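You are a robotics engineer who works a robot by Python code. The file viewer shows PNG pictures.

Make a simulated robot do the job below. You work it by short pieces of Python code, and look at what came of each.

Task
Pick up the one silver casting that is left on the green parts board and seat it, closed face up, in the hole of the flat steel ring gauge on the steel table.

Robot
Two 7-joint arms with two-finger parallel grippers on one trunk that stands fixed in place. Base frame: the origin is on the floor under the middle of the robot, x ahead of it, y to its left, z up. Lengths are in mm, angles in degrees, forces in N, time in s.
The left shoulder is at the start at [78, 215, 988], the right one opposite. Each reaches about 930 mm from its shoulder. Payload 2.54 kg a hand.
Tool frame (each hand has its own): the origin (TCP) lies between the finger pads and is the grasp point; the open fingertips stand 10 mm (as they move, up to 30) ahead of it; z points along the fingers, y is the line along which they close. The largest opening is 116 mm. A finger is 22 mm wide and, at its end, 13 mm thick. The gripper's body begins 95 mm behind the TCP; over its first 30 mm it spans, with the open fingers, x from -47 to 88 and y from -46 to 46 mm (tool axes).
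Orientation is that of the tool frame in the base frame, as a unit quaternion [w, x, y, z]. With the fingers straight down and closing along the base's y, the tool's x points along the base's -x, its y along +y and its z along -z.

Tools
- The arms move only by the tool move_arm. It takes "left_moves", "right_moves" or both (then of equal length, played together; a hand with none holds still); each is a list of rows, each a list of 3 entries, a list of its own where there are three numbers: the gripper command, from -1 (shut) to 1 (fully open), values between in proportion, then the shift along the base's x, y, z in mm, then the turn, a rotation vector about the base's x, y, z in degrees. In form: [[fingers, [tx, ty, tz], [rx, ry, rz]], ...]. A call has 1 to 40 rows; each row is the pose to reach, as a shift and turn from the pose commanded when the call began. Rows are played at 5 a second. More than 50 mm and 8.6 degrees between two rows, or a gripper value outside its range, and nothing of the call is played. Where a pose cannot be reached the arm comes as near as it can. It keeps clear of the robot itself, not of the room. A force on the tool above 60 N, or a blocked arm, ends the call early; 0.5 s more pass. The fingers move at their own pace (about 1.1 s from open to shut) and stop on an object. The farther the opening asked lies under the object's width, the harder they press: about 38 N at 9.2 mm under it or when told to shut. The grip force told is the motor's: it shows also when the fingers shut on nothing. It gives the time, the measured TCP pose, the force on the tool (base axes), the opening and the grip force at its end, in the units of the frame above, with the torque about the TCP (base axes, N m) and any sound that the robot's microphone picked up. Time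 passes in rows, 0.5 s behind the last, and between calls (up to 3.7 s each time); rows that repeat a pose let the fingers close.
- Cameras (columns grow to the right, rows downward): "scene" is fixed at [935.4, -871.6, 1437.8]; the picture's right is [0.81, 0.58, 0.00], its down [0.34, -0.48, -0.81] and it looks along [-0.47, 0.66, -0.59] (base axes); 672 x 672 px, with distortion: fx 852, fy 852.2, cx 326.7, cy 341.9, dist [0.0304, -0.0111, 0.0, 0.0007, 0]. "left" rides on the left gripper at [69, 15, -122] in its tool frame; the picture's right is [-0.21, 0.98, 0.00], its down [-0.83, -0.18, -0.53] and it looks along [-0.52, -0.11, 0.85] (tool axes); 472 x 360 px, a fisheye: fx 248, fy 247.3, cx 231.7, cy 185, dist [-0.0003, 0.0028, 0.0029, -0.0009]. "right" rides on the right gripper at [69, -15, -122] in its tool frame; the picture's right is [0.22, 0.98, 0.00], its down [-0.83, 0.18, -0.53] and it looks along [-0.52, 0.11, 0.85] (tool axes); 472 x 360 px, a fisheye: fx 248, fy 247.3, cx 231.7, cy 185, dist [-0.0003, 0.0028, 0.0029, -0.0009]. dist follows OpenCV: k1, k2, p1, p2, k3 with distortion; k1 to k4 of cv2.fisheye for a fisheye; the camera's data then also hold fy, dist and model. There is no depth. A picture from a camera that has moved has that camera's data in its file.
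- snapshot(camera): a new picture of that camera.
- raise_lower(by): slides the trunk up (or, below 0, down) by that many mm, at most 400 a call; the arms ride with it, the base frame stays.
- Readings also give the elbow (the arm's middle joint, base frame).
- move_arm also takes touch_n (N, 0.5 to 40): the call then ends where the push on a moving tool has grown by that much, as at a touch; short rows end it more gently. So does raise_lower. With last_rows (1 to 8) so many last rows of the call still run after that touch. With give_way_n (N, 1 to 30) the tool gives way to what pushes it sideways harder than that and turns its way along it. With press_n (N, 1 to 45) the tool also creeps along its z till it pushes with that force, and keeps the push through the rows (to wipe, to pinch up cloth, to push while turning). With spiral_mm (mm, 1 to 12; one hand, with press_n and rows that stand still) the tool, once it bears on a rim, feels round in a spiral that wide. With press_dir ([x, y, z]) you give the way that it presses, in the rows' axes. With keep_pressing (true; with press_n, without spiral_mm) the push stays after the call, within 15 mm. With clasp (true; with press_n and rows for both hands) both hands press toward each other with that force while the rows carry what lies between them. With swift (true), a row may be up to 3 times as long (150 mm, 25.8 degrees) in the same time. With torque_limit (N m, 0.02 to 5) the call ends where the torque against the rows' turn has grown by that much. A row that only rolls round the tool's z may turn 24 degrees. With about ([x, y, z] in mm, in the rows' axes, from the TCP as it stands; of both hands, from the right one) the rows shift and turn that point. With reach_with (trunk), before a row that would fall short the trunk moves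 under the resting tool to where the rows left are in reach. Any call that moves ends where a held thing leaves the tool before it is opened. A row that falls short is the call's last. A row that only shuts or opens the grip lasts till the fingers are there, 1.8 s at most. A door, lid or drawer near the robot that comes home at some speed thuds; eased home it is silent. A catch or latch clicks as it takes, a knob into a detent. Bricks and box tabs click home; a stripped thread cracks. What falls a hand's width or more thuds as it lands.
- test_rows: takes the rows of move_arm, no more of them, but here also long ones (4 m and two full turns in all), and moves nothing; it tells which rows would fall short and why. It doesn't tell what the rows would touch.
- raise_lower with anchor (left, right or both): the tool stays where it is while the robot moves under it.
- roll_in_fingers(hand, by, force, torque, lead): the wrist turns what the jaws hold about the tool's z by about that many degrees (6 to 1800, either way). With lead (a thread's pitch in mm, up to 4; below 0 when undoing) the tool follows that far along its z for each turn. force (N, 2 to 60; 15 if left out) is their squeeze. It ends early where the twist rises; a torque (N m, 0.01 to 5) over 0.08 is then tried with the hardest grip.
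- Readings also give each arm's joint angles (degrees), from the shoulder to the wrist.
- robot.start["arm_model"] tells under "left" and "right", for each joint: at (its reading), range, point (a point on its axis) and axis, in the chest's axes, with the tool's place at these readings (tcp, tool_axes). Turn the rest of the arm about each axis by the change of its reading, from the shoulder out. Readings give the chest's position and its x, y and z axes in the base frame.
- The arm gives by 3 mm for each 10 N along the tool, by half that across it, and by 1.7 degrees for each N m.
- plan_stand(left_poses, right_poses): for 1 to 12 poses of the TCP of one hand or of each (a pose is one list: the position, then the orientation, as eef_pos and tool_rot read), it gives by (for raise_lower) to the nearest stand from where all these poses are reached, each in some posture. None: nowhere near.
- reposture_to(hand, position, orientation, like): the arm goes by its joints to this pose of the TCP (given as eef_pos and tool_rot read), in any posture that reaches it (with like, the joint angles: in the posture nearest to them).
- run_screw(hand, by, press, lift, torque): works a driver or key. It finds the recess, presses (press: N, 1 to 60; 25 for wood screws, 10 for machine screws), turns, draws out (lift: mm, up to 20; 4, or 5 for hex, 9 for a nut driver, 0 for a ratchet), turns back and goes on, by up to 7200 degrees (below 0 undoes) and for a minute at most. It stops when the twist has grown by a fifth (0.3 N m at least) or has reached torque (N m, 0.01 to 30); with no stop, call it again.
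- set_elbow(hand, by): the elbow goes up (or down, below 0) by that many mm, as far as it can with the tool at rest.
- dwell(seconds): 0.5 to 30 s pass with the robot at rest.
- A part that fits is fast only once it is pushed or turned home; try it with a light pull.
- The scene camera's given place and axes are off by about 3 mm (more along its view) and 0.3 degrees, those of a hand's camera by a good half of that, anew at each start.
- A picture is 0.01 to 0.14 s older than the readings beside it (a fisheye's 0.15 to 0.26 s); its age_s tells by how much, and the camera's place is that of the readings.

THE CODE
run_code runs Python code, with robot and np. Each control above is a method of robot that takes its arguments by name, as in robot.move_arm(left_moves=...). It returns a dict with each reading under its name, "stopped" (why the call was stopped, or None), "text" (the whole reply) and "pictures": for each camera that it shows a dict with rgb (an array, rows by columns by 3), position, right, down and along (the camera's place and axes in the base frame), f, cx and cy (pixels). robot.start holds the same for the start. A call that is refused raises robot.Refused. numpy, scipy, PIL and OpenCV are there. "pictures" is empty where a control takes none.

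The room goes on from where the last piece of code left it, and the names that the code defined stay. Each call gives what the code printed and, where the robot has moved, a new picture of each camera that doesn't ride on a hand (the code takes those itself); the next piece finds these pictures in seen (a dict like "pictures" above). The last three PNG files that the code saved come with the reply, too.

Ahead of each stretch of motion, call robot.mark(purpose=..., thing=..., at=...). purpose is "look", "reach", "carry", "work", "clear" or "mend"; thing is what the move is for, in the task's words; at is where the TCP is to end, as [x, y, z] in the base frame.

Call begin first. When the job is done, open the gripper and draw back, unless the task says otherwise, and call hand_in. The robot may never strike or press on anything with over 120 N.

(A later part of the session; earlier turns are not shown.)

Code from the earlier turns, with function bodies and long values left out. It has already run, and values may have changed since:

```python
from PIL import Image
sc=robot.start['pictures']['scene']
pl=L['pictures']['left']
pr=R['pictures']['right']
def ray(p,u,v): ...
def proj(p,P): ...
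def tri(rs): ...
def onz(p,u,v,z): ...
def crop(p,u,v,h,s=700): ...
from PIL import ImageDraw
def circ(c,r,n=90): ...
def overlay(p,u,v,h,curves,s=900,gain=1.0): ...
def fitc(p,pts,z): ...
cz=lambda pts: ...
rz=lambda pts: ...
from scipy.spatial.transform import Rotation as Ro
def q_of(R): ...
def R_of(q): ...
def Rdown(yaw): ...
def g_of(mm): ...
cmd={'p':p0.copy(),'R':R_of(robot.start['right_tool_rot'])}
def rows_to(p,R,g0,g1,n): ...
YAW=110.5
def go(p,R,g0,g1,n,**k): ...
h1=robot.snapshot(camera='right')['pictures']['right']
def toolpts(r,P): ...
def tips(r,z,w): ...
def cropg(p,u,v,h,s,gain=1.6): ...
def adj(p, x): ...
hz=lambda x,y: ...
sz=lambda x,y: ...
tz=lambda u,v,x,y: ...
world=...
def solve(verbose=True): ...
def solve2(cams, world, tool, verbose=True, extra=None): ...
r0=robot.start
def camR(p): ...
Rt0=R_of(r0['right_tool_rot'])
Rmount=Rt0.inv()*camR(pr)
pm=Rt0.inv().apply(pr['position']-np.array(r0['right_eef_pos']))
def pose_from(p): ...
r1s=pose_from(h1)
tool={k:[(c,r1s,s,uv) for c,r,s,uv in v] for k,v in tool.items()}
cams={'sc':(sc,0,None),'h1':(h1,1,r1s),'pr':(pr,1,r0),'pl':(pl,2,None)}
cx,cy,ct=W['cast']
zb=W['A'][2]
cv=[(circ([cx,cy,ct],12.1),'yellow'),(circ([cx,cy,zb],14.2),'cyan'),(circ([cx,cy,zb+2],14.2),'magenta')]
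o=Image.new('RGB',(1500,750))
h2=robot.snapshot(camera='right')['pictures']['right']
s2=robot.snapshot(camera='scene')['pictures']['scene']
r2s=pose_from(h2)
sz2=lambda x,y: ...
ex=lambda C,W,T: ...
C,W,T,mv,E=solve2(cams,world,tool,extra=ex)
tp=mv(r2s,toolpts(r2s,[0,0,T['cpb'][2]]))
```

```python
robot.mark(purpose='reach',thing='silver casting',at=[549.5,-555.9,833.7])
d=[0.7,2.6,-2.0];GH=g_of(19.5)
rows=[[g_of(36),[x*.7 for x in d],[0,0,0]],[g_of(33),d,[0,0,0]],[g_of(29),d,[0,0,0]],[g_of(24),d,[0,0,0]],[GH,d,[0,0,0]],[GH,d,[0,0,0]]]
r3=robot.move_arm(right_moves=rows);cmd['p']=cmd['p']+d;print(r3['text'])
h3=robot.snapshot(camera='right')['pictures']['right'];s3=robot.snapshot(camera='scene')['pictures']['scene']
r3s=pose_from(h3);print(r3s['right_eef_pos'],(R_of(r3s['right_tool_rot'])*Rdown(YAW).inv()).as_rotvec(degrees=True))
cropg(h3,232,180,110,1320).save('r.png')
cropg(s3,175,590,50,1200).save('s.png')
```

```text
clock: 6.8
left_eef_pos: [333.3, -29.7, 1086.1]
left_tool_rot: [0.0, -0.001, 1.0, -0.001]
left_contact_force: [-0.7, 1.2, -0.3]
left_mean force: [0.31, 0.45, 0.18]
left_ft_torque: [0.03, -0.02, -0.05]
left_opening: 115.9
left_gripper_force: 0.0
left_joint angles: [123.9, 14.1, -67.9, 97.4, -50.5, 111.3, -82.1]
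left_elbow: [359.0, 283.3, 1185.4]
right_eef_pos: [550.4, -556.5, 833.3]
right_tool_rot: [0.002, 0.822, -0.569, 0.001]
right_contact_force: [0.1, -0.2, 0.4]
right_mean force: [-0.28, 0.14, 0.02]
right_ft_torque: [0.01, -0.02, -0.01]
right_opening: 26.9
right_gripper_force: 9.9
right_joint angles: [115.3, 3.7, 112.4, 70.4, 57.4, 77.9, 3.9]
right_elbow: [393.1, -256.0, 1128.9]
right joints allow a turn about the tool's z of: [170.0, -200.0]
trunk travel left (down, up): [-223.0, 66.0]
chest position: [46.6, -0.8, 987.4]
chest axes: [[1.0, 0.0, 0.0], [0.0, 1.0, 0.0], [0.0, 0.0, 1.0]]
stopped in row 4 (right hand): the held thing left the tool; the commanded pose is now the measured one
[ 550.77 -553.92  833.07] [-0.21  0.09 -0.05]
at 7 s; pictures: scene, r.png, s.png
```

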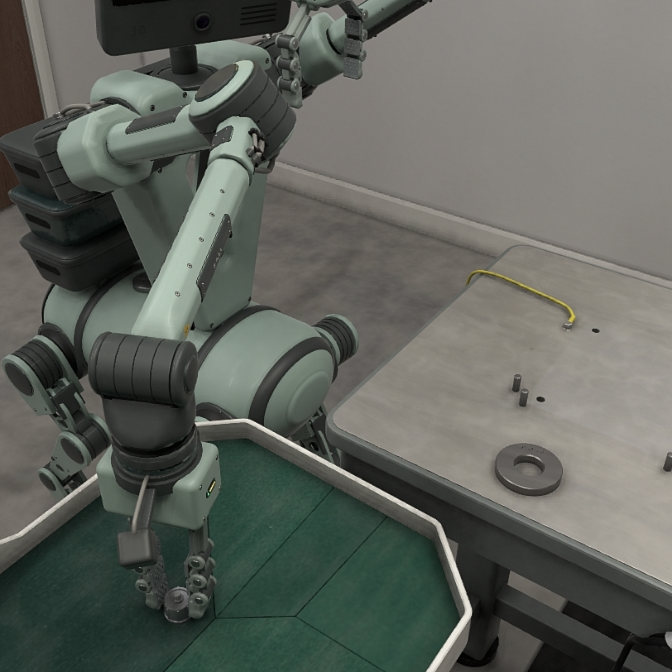

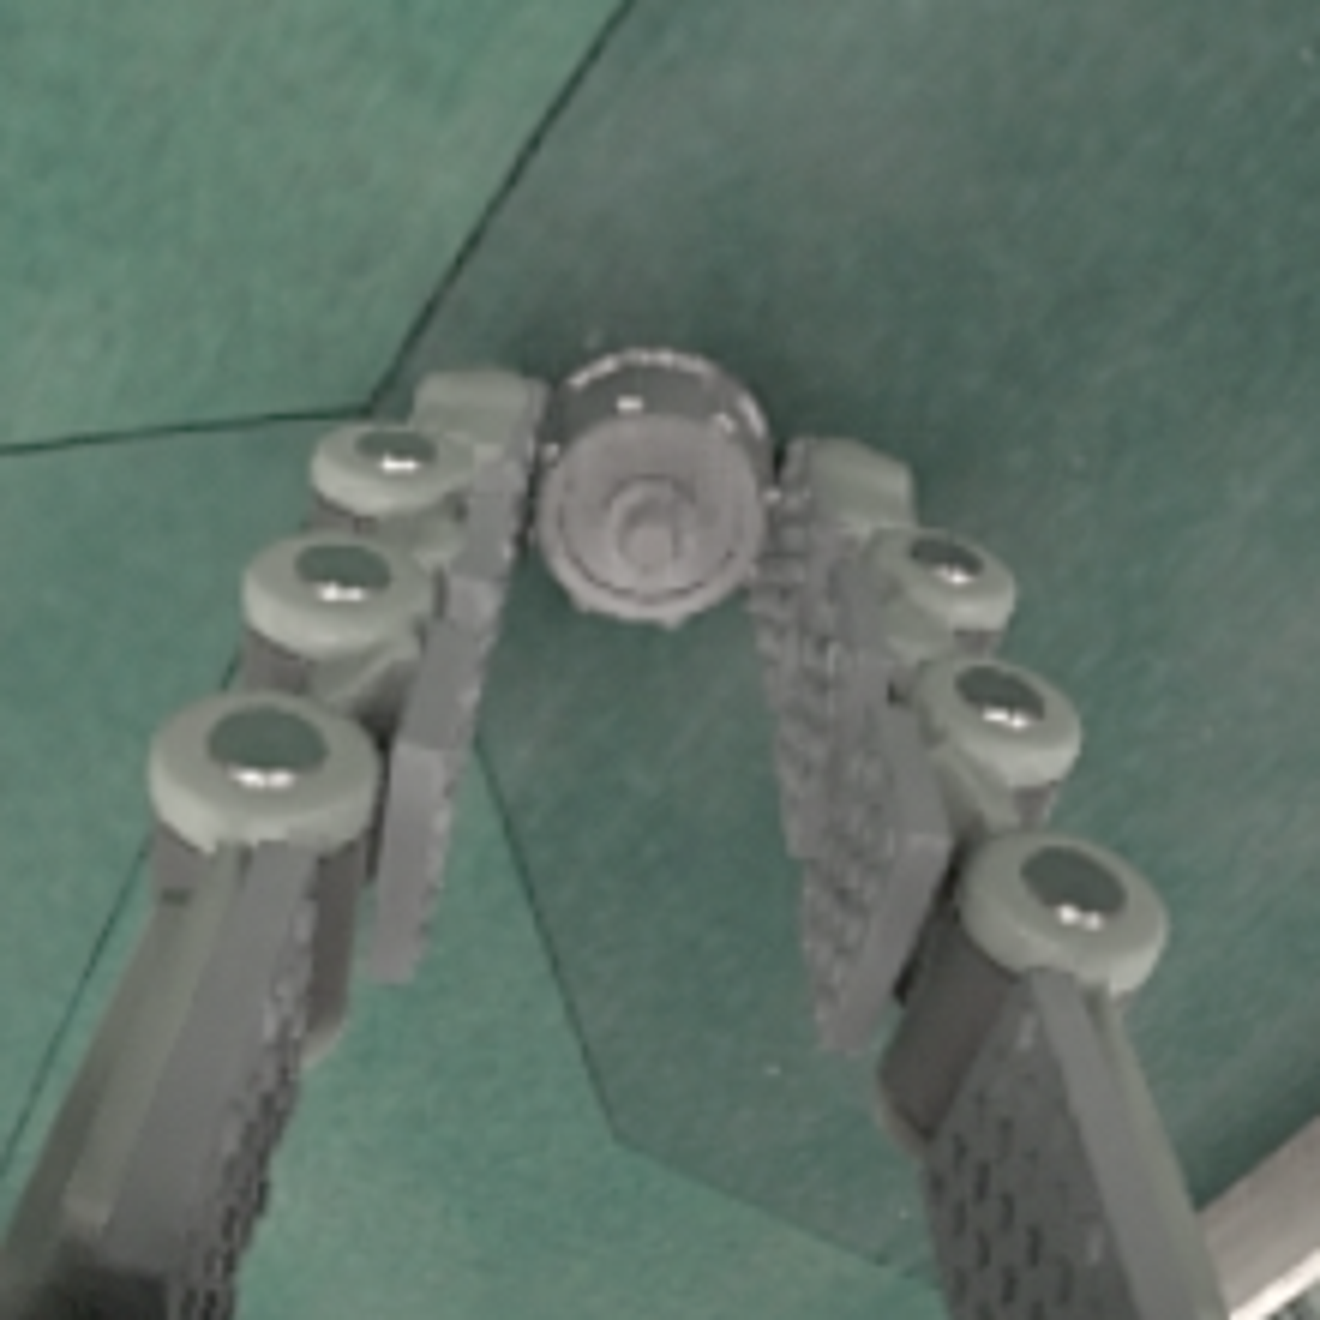

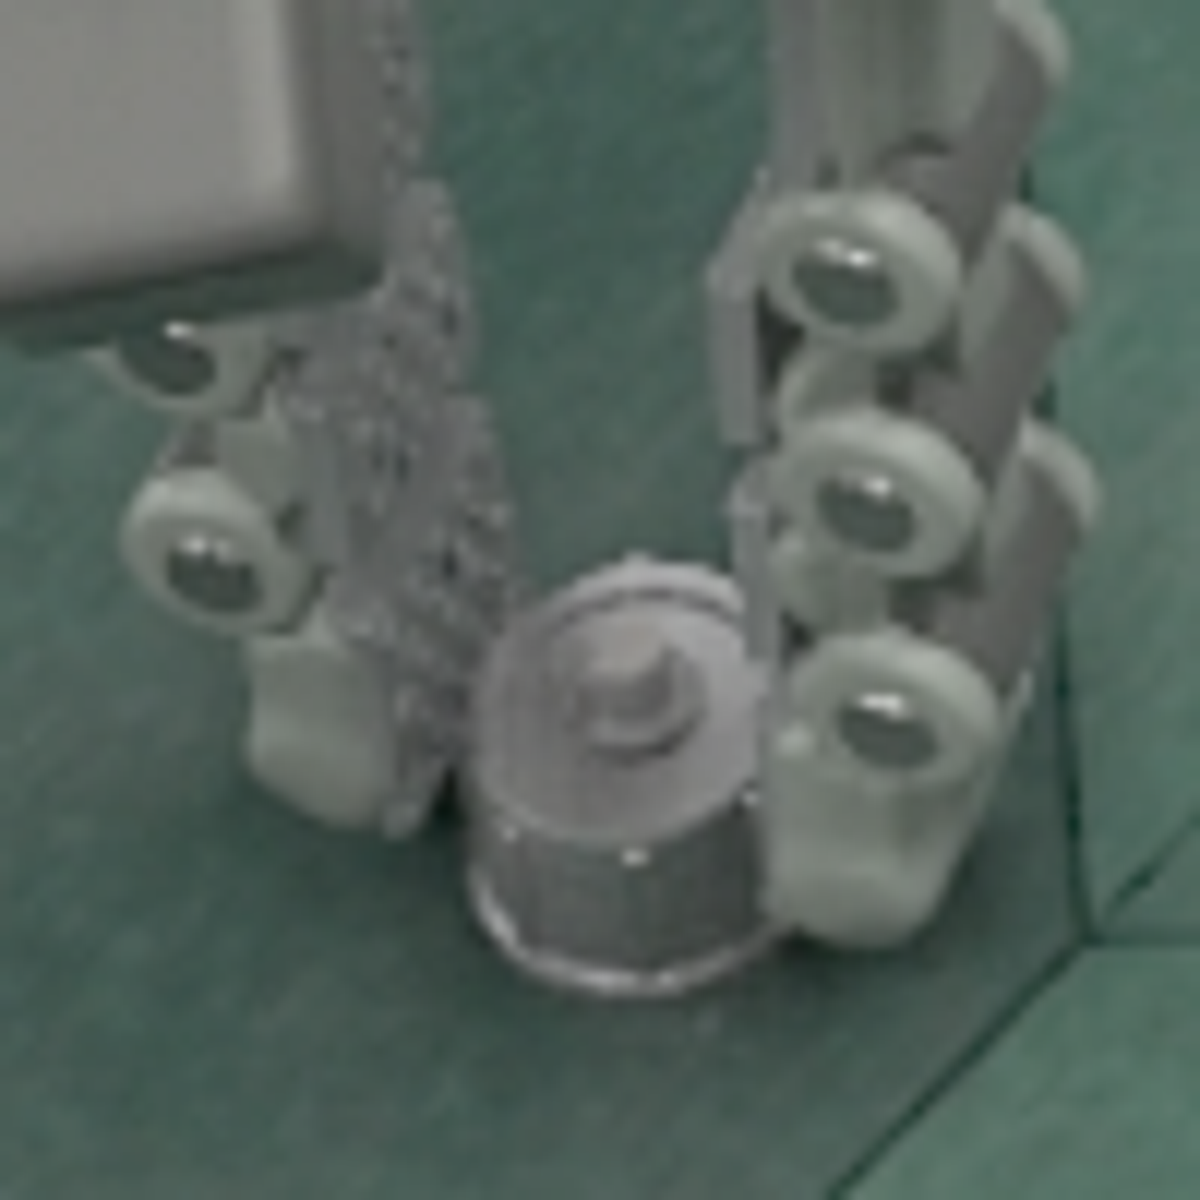

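```python
cmd['p']=np.array(r3['right_eef_pos'])
world['cast3']=[('h3',hz(653,519)),('sc',sz2(627,701))]
world['C'].append(('h3',hz(616,1140)));world['A'].append(('h3',hz(367,411)))
tool['rv1c']=[('h3',r3s,-1,hz(394,448)),('h3',r3s,1,hz(945,559)),('sc',r3s,-1,sz2(888,732)),('sc',r3s,1,sz2(212,577))]
tool['rv2c']=[('h3',r3s,-1,hz(341,574)),('h3',r3s,1,hz(999,697)),('sc',r3s,-1,sz2(866,516))]
tool['rv3c']=[('h3',r3s,-1,hz(267,743)),('h3',r3s,1,hz(1073,882)),('sc',r3s,-1,sz2(843,283))]
tool['cpc']=[('h3',r3s,-1,hz(549,384)),('h3',r3s,1,hz(793,438)),('sc',r3s,1,sz2(410,835))]
cams['h3']=(h3,1,r3s)
ex2=lambda C,W,T:ex(C,W,T)+[(T[k][0]-T[k+'c'][0])/.1 for k in ('rv1','rv2','rv3','cp')]+[(T[k][2]-T[k+'c'][2]+.6)/.3 for k in ('rv1','rv2','rv3','cp')]+[(W['cast3'][2]-W['cast'][2])/.3]
C,W,T,mv,E=solve2(cams,world,tool,extra=ex2)
tp=mv(r3s,toolpts(r3s,[0,0,T['cpc'][2]]));print('tips',tp,'cast-tips',W['cast3']-tp,'tips over board',tp[2]-W['A'][2])
print('in tool',R_of(r3s['right_tool_rot']).inv().apply(W['cast3']-tp))
print('ring - cast',W['ring']-W['cast3'],'ring top over board',W['ring'][2]-W['A'][2])
from scipy.interpolate import CubicSpline
def path_rows(pts,g,n):
    pts=np.array(pts,float);s=np.r_[0,np.cumsum(np.linalg.norm(np.diff(pts,axis=0),axis=1))]
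    from scipy.interpolate import PchipInterpolator
    cs=PchipInterpolator(s/s[-1],pts)
    v=np.minimum(1,np.minimum((np.arange(n)+.6)/3.5,(n-np.arange(n)-.5)/4.5));k=np.cumsum(v)/v.sum()
    return [[g,[float(x) for x in cs(t)],[0,0,0]] for t in k]
D=W['ring']-W['cast3'];dz=W['ring'][2]-W['A'][2]+9
GH=g_of(21)
carry=[[GH,[0,0,0],[0,0,0]]]*2+path_rows([[0,0,0],[0,0,15],[D[0]*.1,D[1]*.1,52],[D[0]*.45,D[1]*.45,92],[D[0]*.9,D[1]*.9,90],[D[0],D[1],dz]],GH,17)
print(np.array([r[1] for r in carry]));print(robot.test_rows(right_moves=carry)['text'])
```

```text
rms 0.7272517593340229 [('prior21', 3.4), ('prior36', -2.6), ('Aplv', -2.3), ('Bpru', 2.2), ('Ch1v', 2.4), ('rv3csc-1v', 1.9)]
[[ 0.51 -0.72 -1.1   0.26  0.19 -0.03]
 [-0.09  0.43  2.04 -0.21  0.16  0.05]
 [ 0.39  0.32  0.6  -0.05  0.05 -0.06]
 [ 0.35 -0.09 -0.65  0.51  0.13 -0.07]
 [ 0.11  0.67 -0.11  0.12 -0.01  0.22]
 [ 0.01 -0.45  0.09 -0.    0.01  0.07]
 [-1.83 -0.19  0.51 -0.15 -0.09  0.03]]
cast [ 549.14 -555.29  811.69]
A [ 580.37 -541.63  792.84]
B [ 637.43 -498.48  792.85]
C [ 488.83 -450.29  792.81]
hole1 [ 711.2  -154.35  848.48]
hole2 [711.13   5.17 848.47]
ring [ 746.87 -265.33  856.83]
cast3 [ 549.28 -555.13  811.66]
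rv1 [11.45 32.77  3.71]
rv2 [ 11.21  33.45 -20.27]
rv3 [ 11.6   33.92 -44.44]
cp [10.62 20.17 29.14]
cm [-10.56  20.18  29.16]
rv1b [11.44 30.92  3.84]
rv2b [ 11.23  31.65 -20.05]
rv3b [ 11.59  32.17 -44.32]
cpb [10.64 18.34 29.46]
rv1c [11.41 26.37  4.15]
rv2c [ 11.18  26.86 -19.89]
rv3c [ 11.59  27.36 -44.12]
cpc [10.62 13.6  29.75]
tips [ 548.94 -554.29  803.83] cast-tips [ 0.35 -0.84  7.82] tips over board 10.987285470567144
in tool [ 0.93 -0.01 -7.82]
ring - cast [197.59 289.8   45.17] ring top over board 63.98610749382976
[[  0.     0.     0.  ]
 [  0.     0.     0.  ]
 [  0.     0.     5.4 ]
 [  0.19   0.28  18.23]
 [  7.26  10.65  36.37]
 [ 21.86  32.05  54.17]
 [ 36.37  53.35  67.59]
 [ 52.44  76.91  79.36]
 [ 69.27 101.59  87.97]
 [ 86.06 126.21  91.9 ]
 [102.64 150.54  91.97]
 [119.67 175.51  91.82]
 [136.84 200.69  91.54]
 [153.83 225.62  91.07]
 [170.34 249.83  90.4 ]
 [182.62 267.84  88.31]
 [191.   280.14  80.46]
 [195.95 287.39  74.77]
 [197.59 289.8   72.99]]
every row is in reach
at 7 s; pictures: scene
```

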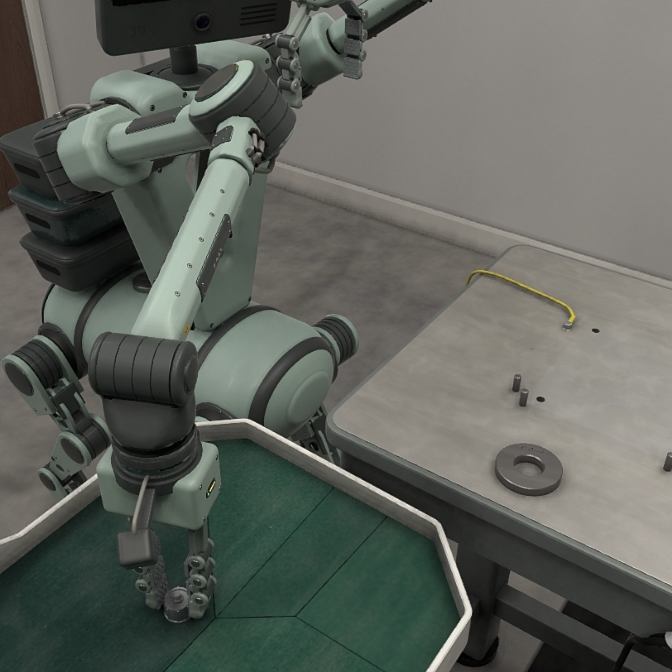

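```python
GH=g_of(20)
carry=[[GH,r[1],r[2]] for r in carry]
end=cmd['p']+np.array(carry[-1][1])
robot.mark(purpose='carry',thing='silver casting to the ring gauge',at=[float(end[0]),float(end[1]),float(end[2]-17.5)])
r4=robot.move_arm(right_moves=carry);cmd['p']=end;print(r4['text']);print(end)
h4=robot.snapshot(camera='right')['pictures']['right'];s4=robot.snapshot(camera='scene')['pictures']['scene']
r4s=pose_from(h4);print(r4s['right_eef_pos'],(R_of(r4s['right_tool_rot'])*Rdown(YAW).inv()).as_rotvec(degrees=True))
cropg(h4,232,180,110,1320,1.2).save('r.png')
cropg(s4,530,445,60,1200,1.2).save('s.png')
```

```text
clock: 9.9
left_eef_pos: [333.2, -28.9, 1085.5]
left_tool_rot: [0.0, -0.001, 1.0, -0.001]
left_contact_force: [-0.4, 0.0, 0.1]
left_ft_torque: [-0.07, 0.02, 0.04]
left_opening: 115.9
left_gripper_force: 0.1
left_joint angles: [123.9, 14.1, -67.9, 97.4, -50.5, 111.3, -82.1]
left_elbow: [359.0, 283.3, 1185.4]
right_eef_pos: [623.1, -443.5, 922.5]
right_tool_rot: [0.003, 0.822, -0.569, 0.002]
right_contact_force: [0.2, -0.3, -0.3]
right_ft_torque: [-0.05, 0.01, 0.03]
right_opening: 20.2
right_gripper_force: 0.0
right_joint angles: [118.0, -6.2, 110.1, 60.5, 57.6, 90.1, 19.9]
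right_elbow: [391.7, -198.5, 1143.9]
right joints allow a turn about the tool's z of: [150.0, -200.0]
trunk travel left (down, up): [-223.0, 66.0]
chest position: [46.8, -0.3, 987.4]
chest axes: [[1.0, 0.0001, -0.0002], [-0.0001, 1.0, -0.0006], [0.0002, 0.0006, 1.0]]
stopped in row 11 (right hand): the held thing left the tool; the commanded pose is now the measured one
[ 747.99 -266.7   906.29]
[ 624.02 -445.15  923.8 ] [-0.6  -0.01  0.1 ]
at 10 s; pictures: scene, r.png, s.png
```

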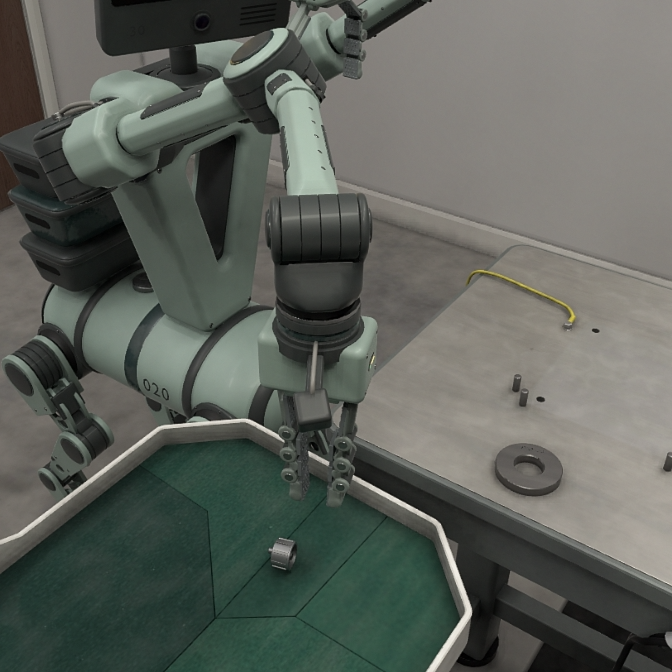

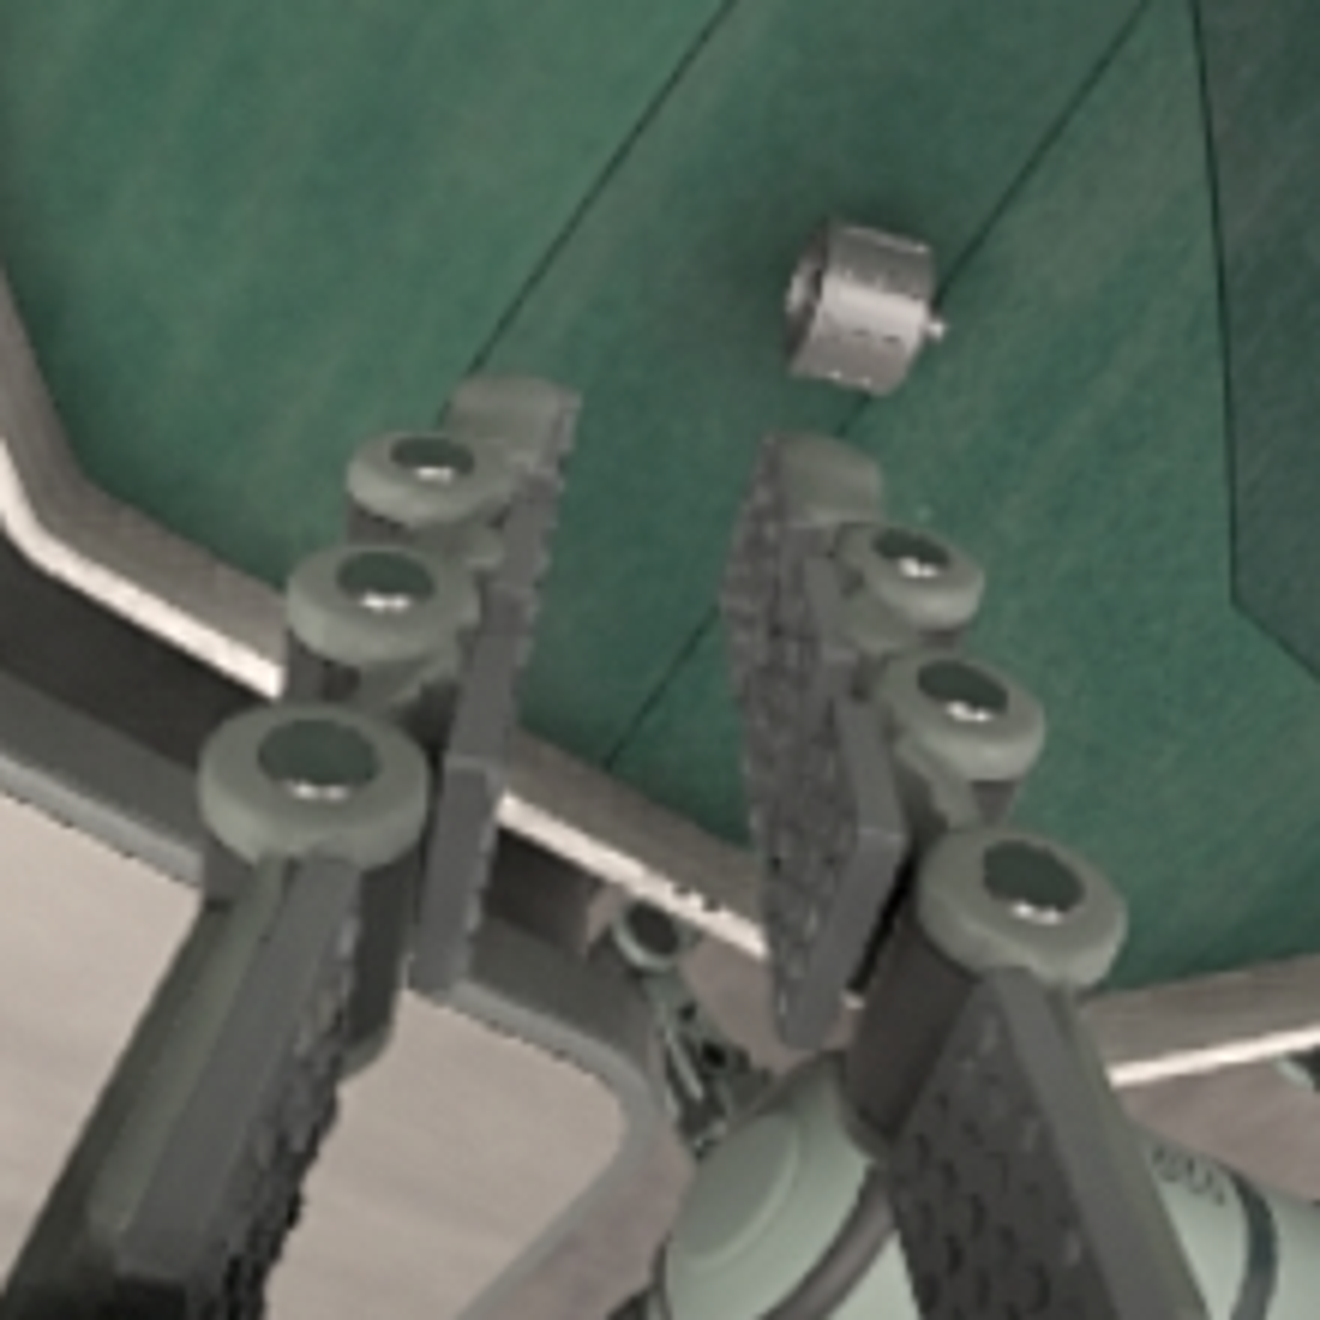

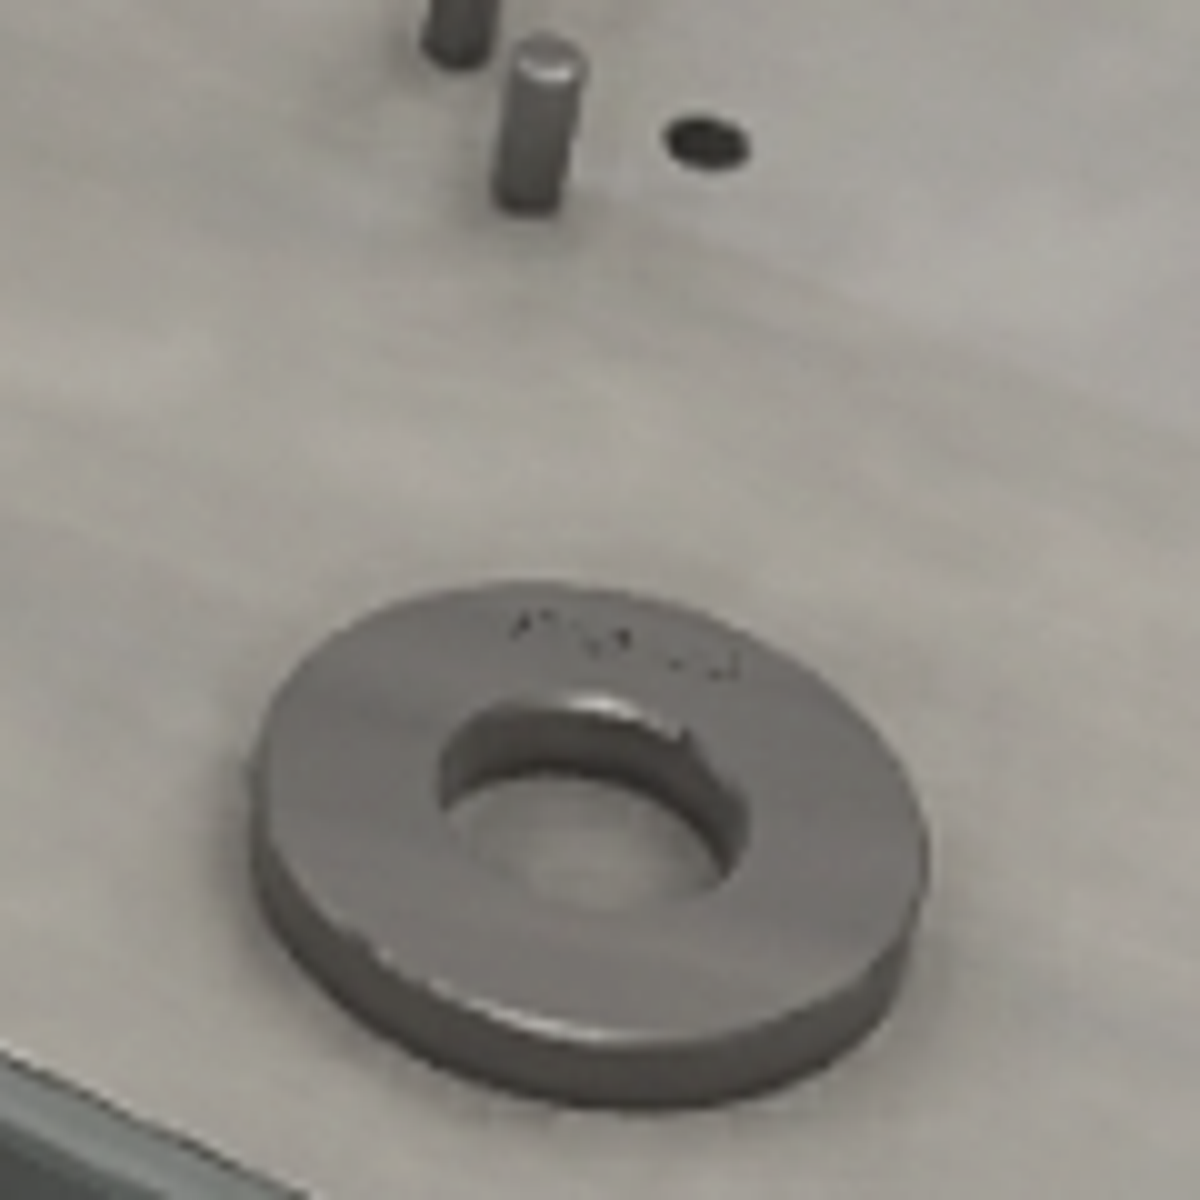

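```python
cmd['p']=np.array(r4['right_eef_pos'])
h5=robot.snapshot(camera='right')['pictures']['right'];s5=robot.snapshot(camera='scene')['pictures']['scene'];l5=robot.snapshot(camera='left')['pictures']['left']
r5s=pose_from(h5);print(r5s['right_eef_pos'],(R_of(r5s['right_tool_rot'])*Rdown(YAW).inv()).as_rotvec(degrees=True))
Image.fromarray(h5['rgb']).resize((944,720),Image.BICUBIC).save('r.png')
o=Image.new('RGB',(1600,800));o.paste(cropg(h5,266,121,25,800,1.4),(0,0));o.paste(cropg(s5,283,554,25,800,1.4),(800,0));o.save('z.png')
Image.fromarray(l5['rgb']).resize((944,720),Image.BICUBIC).save('l.png')
```

```text
[ 624.02 -445.15  923.8 ] [-0.6  -0.01  0.1 ]
at 10 s; pictures: r.png, z.png, l.png
```

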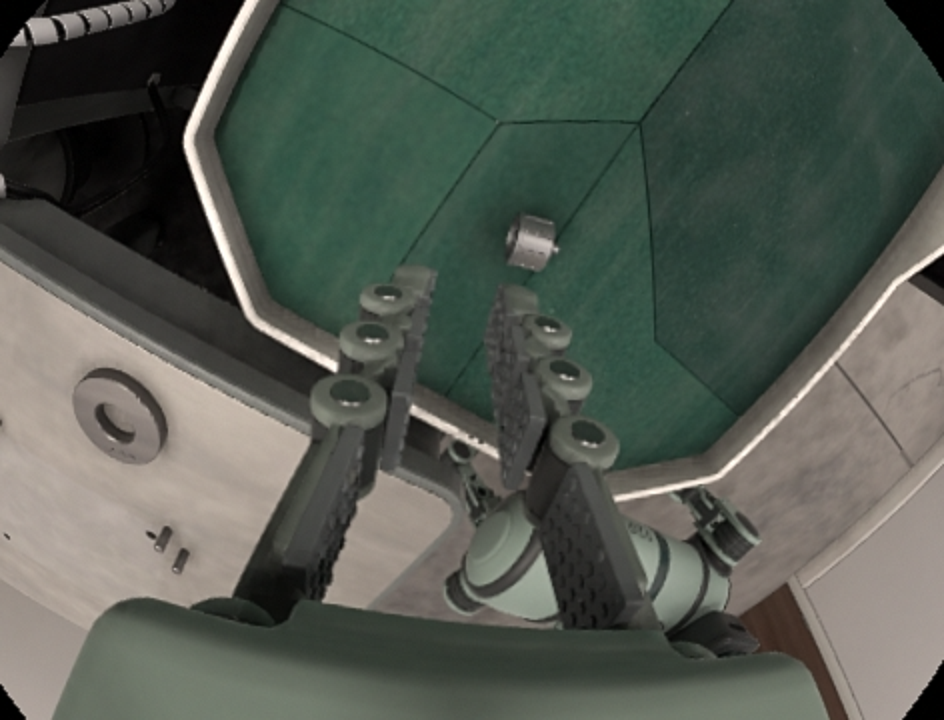

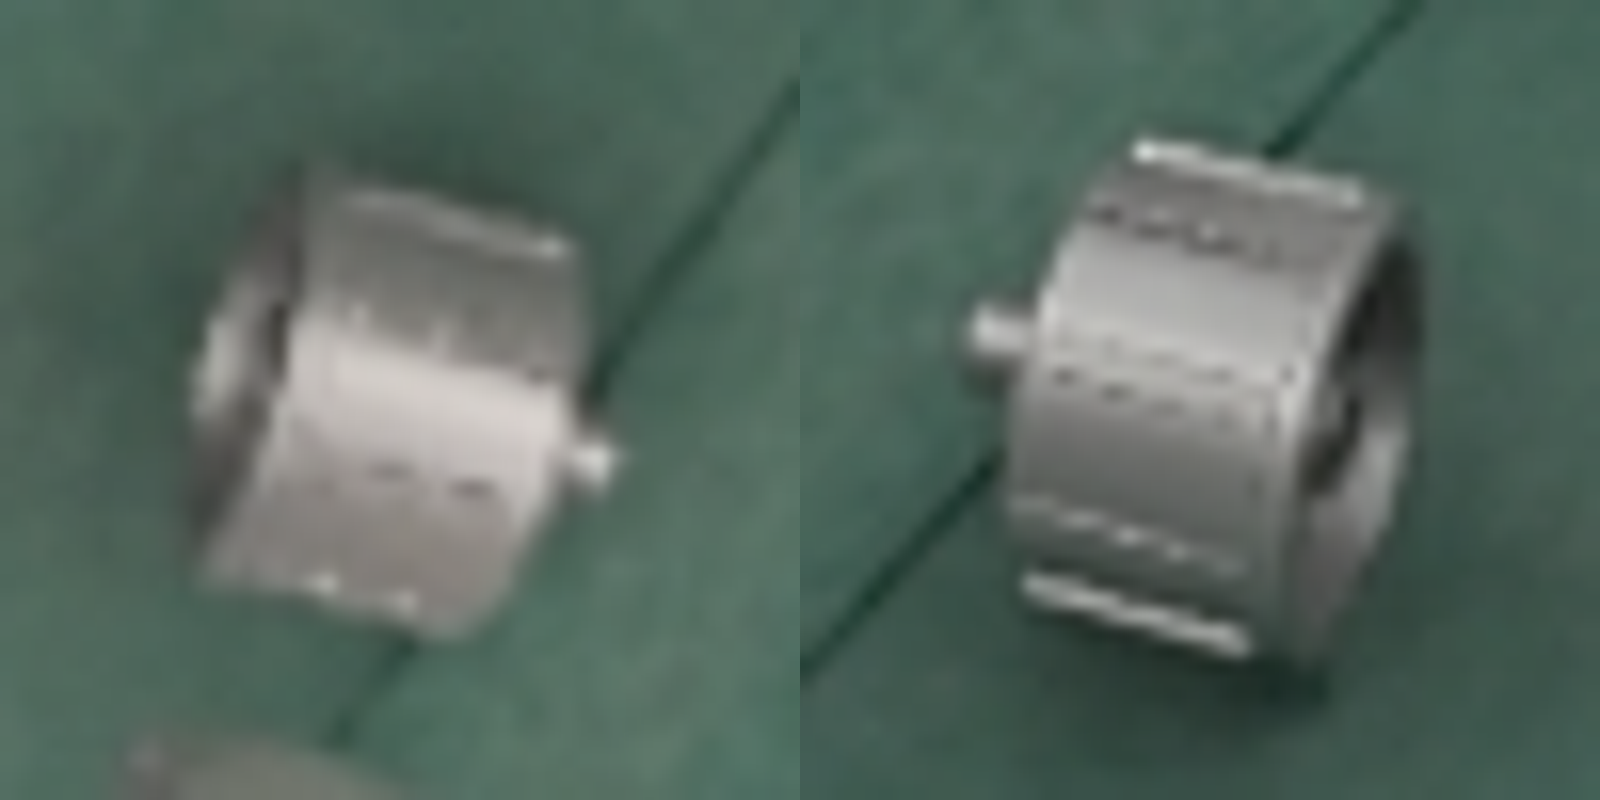

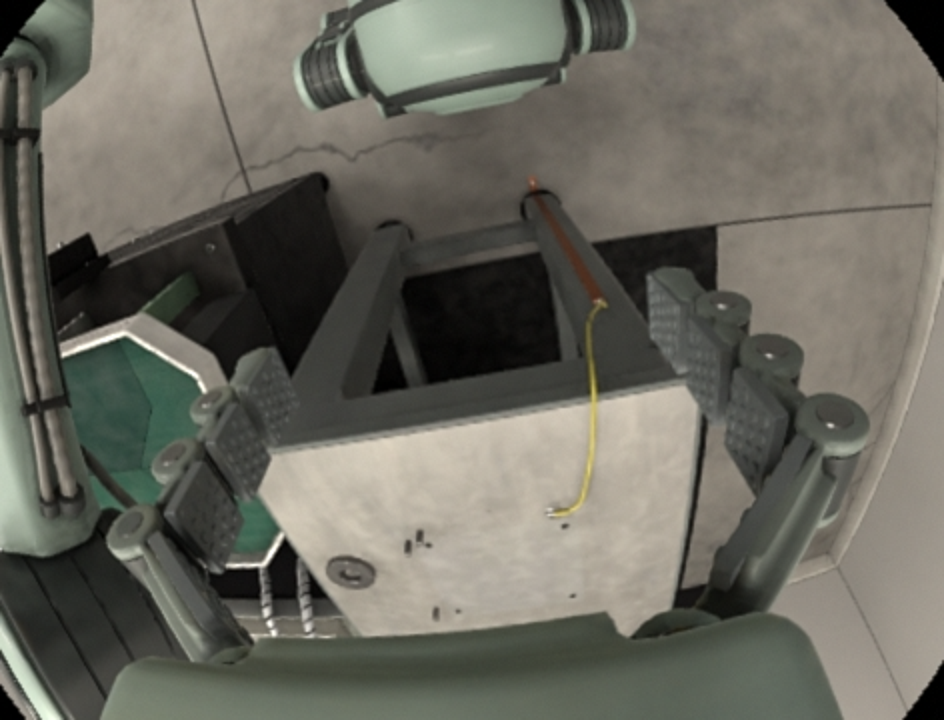

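```python
o=Image.new('RGB',(1600,800))
for j,it in enumerate([(h5,320,61),(h5,249,61),(h5,328,170),(h5,75,267)]): 
    im=cropg(*it,10,400);d=ImageDraw.Draw(im);d.line([196,200,204,200],fill='red');d.line([200,196,200,204],fill='red');o.paste(im,(400*j,0))
o.paste(cropg(h5,60,208,25,400,1.2),(0,400));o.save('z.png')
h5c=adj(h5,E[1]);scc=C['sc']
z5=lambda x,y:(241+x/16-.5,96+y/16-.5);zs=lambda x,y:(258+(x-800)/16-.5,529+y/16-.5)
bt,e=tri([ray(h5c,*z5(608,463)),ray(scc,*zs(975,342))]);print(bt,e)
oc,e=tri([ray(h5c,*z5(250,370)),ray(scc,*zs(1350,432))]);print(oc,e)
a=bt-oc;print(np.linalg.norm(a),np.degrees(np.arctan2(a[1],a[0])),np.degrees(np.arcsin(a[2]/np.linalg.norm(a))))
for k in 'ABC':print(k,proj(h5c,W[k]))
print(proj(h5c,W['ring']),proj(h5c,W['hole1']))
```

```text
[ 580.97 -465.99  811.86] [0.8, 0.8]
[ 602.57 -458.03  810.93] [0.8, 0.8]
23.038881392897803 -159.78081656537992 2.32305282348268
A [[317.58  63.18]]
B [[247.85  63.43]]
C [[325.11 171.24]]
[[ 57.65 210.89]] [[ 75.04 266.19]]
at 10 s; pictures: z.png
```

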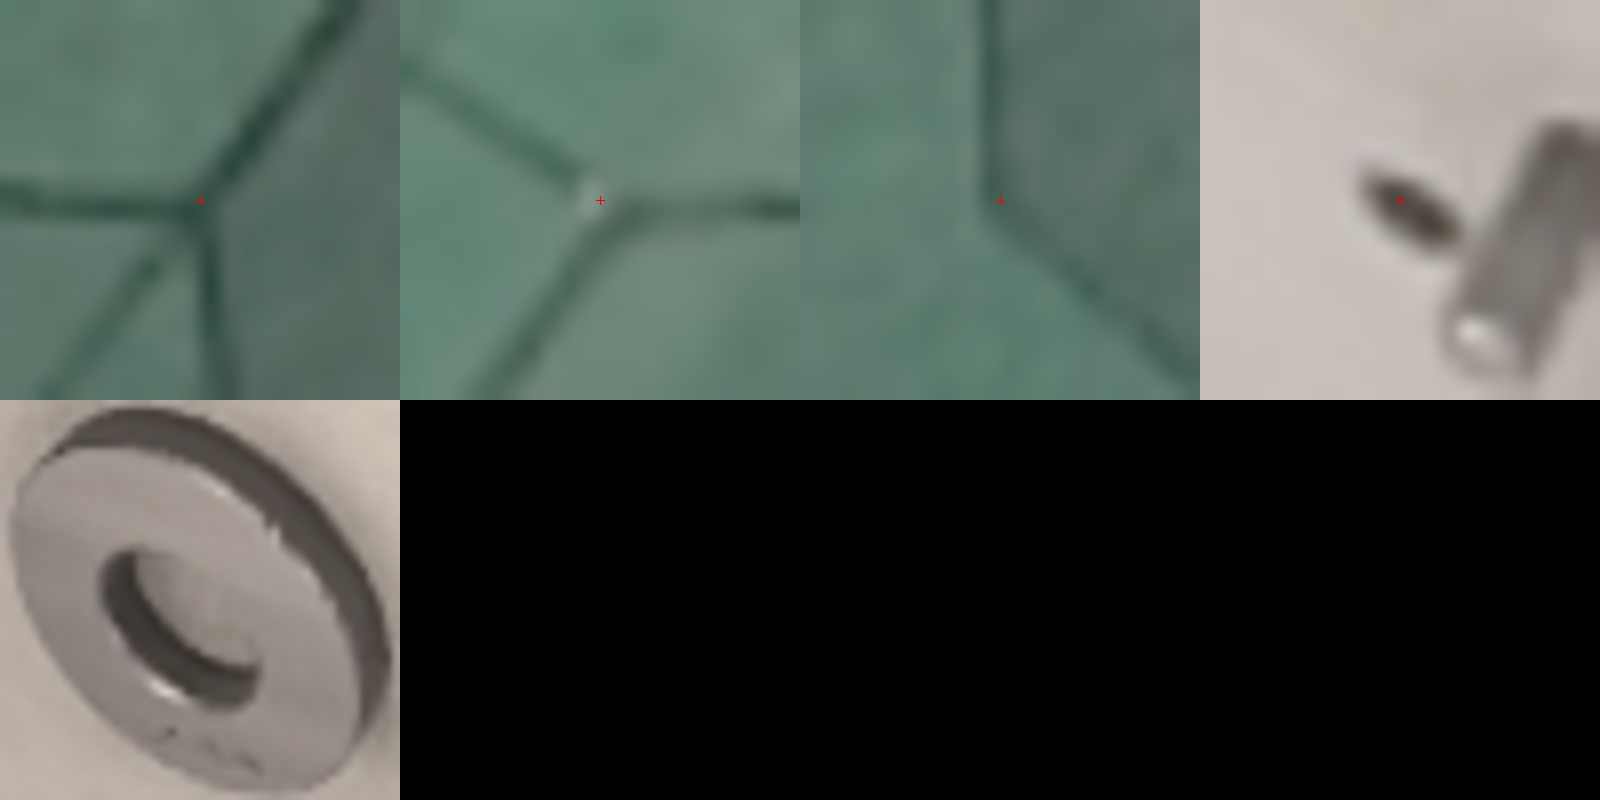

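```python
import inspect
t2=lambda u,v,x,y:(u+(x%400-200)/20-.5,v+(y%400-200)/20-.5)
world['A'].append(('h5',t2(320,61,195,210)));world['B'].append(('h5',t2(249,61,622,212)));world['C'].append(('h5',t2(328,170,990,207)))
world['hole1'].append(('h5',t2(75,267,1411,213)))
cams['h5']=(h5,1,r5s)
world['boss']=[('h5',z5(608,463)),('sc',zs(975,342))]
world['open']=[('h5',z5(250,370)),('sc',zs(1350,432))]
C,W,T,mv,E=solve2(cams,world,tool,extra=ex2)
def circ3(c,a,r,n=60):
    a=a/np.linalg.norm(a);u=np.cross(a,[0,0,1.]) if abs(a[2])<.9 else np.cross(a,[1.,0,0]);u/=np.linalg.norm(u);v=np.cross(a,u);t=np.linspace(0,2*np.pi,n)
    return c+r*(np.outer(np.cos(t),u)+np.outer(np.sin(t),v))
def cast_curves(o,a,H=18.8):
    a=a/np.linalg.norm(a)
    return [(circ3(o,a,14.1),'cyan'),(circ3(o+a*H,a,12.1),'yellow'),(circ3(o+a*(H+6),a,2.3),'red')]
a=W['boss']-W['open'];print(np.linalg.norm(a),np.degrees(np.arctan2(a[1],a[0])),np.degrees(np.arcsin(a[2]/np.linalg.norm(a))))
cv=cast_curves(W['open'],a)
o=Image.new('RGB',(1600,800));o.paste(overlay(C['h5'],266,121,25,cv,800,1.4),(0,0));o.paste(overlay(C['sc'],283,554,25,cv,800,1.4),(800,0));o.save('z.png')
```

```text
rms 0.7482198401185584 [('prior3', 1.7), ('prior21', 3.6), ('prior36', -2.5), ('prior43', 3.4), ('Aplv', -2.3), ('Bpru', 2.0), ('Ch1v', 2.5), ('rv3csc-1v', 2.0)]
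[[ 0.19 -0.14 -1.01  0.34  0.18 -0.11]
 [-0.07  0.54  2.15 -0.23  0.15  0.06]
 [ 0.18  0.55  0.51 -0.1   0.02 -0.04]
 [ 0.36 -0.33 -0.37  0.54  0.1  -0.06]
 [ 0.08  0.46 -0.    0.11 -0.03  0.24]
 [-0.06 -0.56  0.24  0.02  0.01  0.07]
 [-1.78 -0.39  0.86 -0.12 -0.1   0.04]
 [ 0.06  2.38 -0.77 -0.06  0.04 -0.08]]
cast [ 549.17 -555.48  812.47]
A [ 580.4  -541.84  793.68]
B [ 637.28 -498.81  793.71]
C [ 488.99 -450.71  793.64]
hole1 [ 710.6  -154.78  849.94]
hole2 [710.4    4.53 849.93]
ring [ 746.41 -265.73  857.93]
cast3 [ 549.36 -555.33  812.43]
boss [ 579.17 -463.26  808.37]
open [ 601.21 -455.51  808.11]
rv1 [11.39 32.71  3.45]
rv2 [ 11.15  33.39 -20.48]
rv3 [ 11.55  33.85 -44.6 ]
cp [10.59 20.12 28.74]
cm [-10.53  20.13  28.76]
rv1b [11.38 30.86  3.58]
rv2b [ 11.17  31.59 -20.26]
rv3b [ 11.55  32.1  -44.47]
cpb [10.61 18.29 29.06]
rv1c [11.35 26.32  3.88]
rv2c [ 11.13  26.8  -20.11]
rv3c [ 11.54  27.3  -44.27]
cpc [10.59 13.56 29.35]
23.370641073487686 -160.63097888398946 0.646116954922807
at 10 s; pictures: z.png
```

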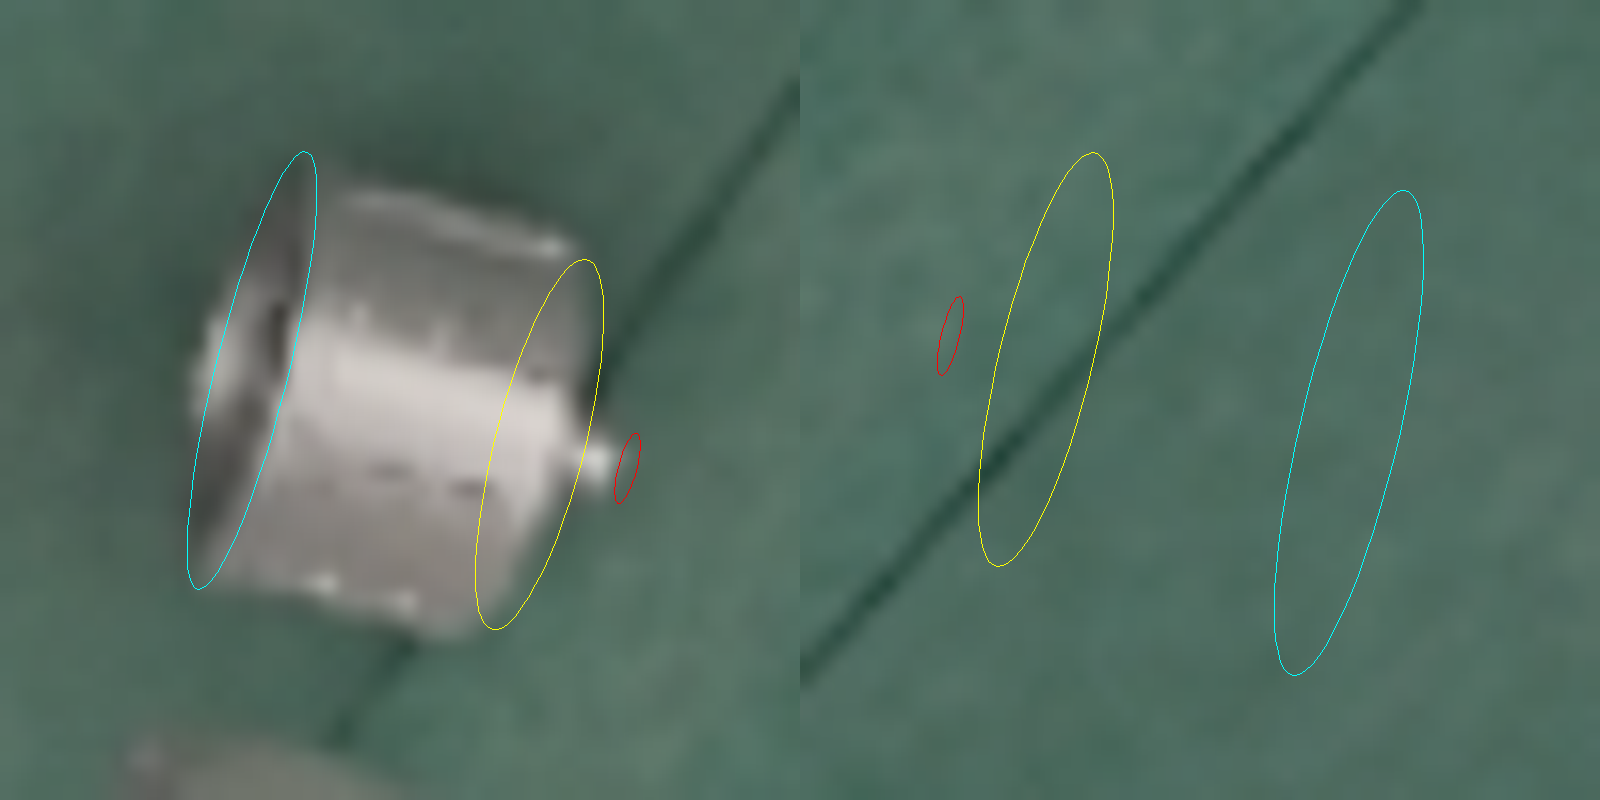

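```python
from scipy.spatial.transform import Slerp
from scipy.interpolate import PchipInterpolator
cmd['R']=R_of(r4['right_tool_rot'])
ZB=W['A'][2];TIP=29.3
az=np.radians(199.4);A=np.array([np.cos(az),np.sin(az),0]);UP=np.array([0,0,1.])
def Rtilt(yaw,tilt):  # tilt>0: hand camera underneath
    return Rdown(yaw)*Ro.from_euler('y',-tilt,degrees=True)
Rp=Rtilt(19.4,45);print('x',Rp.apply([1,0,0]),'z',Rp.apply([0,0,1]))
OFF=np.array([-.4,1.2,.5])
tipP=np.array([W['open'][0],W['open'][1],ZB+14.2])+A*8.5-UP*4.2
tcpP=tipP-Rp.apply([0,0,TIP])-OFF
pre=tcpP-Rp.apply([0,0,22])+UP*8
Rs=Rtilt(112,-45);print('x',Rs.apply([1,0,0]),'z',Rs.apply([0,0,1]))
tcpS=np.array([592,-459,ZB+8.5])-Rs.apply([0,0,TIP-4])
def row(p,R,g): return [float(g),[float(x) for x in np.array(p)-cmd['p']],[float(x) for x in (R*cmd['R'].inv()).as_rotvec(degrees=True)]]
print(tcpP,pre,tcpS)
tr=[row(pre,Rp,0),row(tcpP,Rp,0),row(tcpP+[0,0,15],Rp,0),row(tcpS+[0,0,15],Rs,0),row(tcpS,Rs,0),row(tcpS+[0,0,30],Rs,0),row([592,-459,850],Rdown(112),0),row([592,-459,828],Rdown(112),0),row([650,-380,925],Rdown(112),0),row([746,-266,900],Rdown(112),0)]
print(robot.test_rows(right_moves=tr)['text'])
# near rim of the board
for uv in [(20,168),(165,172),(290,180),(503,216),(550,301)]: print(onz(C['pr'],uv[0]/2,uv[1]/2,ZB+25))
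print('rim top',tri([ray(C['sc'],163,426),ray(C['pr'],251.5,108),ray(C['h5'],465,240)][:2]),tri([ray(C['sc'],246,421),ray(C['pr'],275,150),ray(C['h5'],359,239)]))
for P in ([88,-15,-95],[88,-15,-125],[47,0,-95]): print(Rp.apply(P)+tcpP)
```

```text
x [-0.67 -0.23 -0.71] z [ 0.67  0.23 -0.71]
x [ 0.26 -0.66  0.71] z [ 0.26 -0.66 -0.71]
[ 574.05 -466.42  823.9 ] [ 559.38 -471.59  847.45] [ 585.3  -442.41  820.07]
every row is in reach
[ 392.91 -935.1   818.68]
[ 388.94 -725.2   818.68]
[ 383.38 -594.98  818.68]
[ 380.41 -404.55  818.68]
[ 449.82 -340.38  818.68]
rim top (array([ 381.6 , -402.82,  817.6 ]), [1.8, 1.8]) (array([ 443.59, -378.24,  851.05]), [31.7, 28.8, 45.6])
[ 456.98 -523.55  828.85]
[ 436.97 -530.6   850.06]
[ 479.35 -499.77  857.84]
at 10 s; pictures: scene
```

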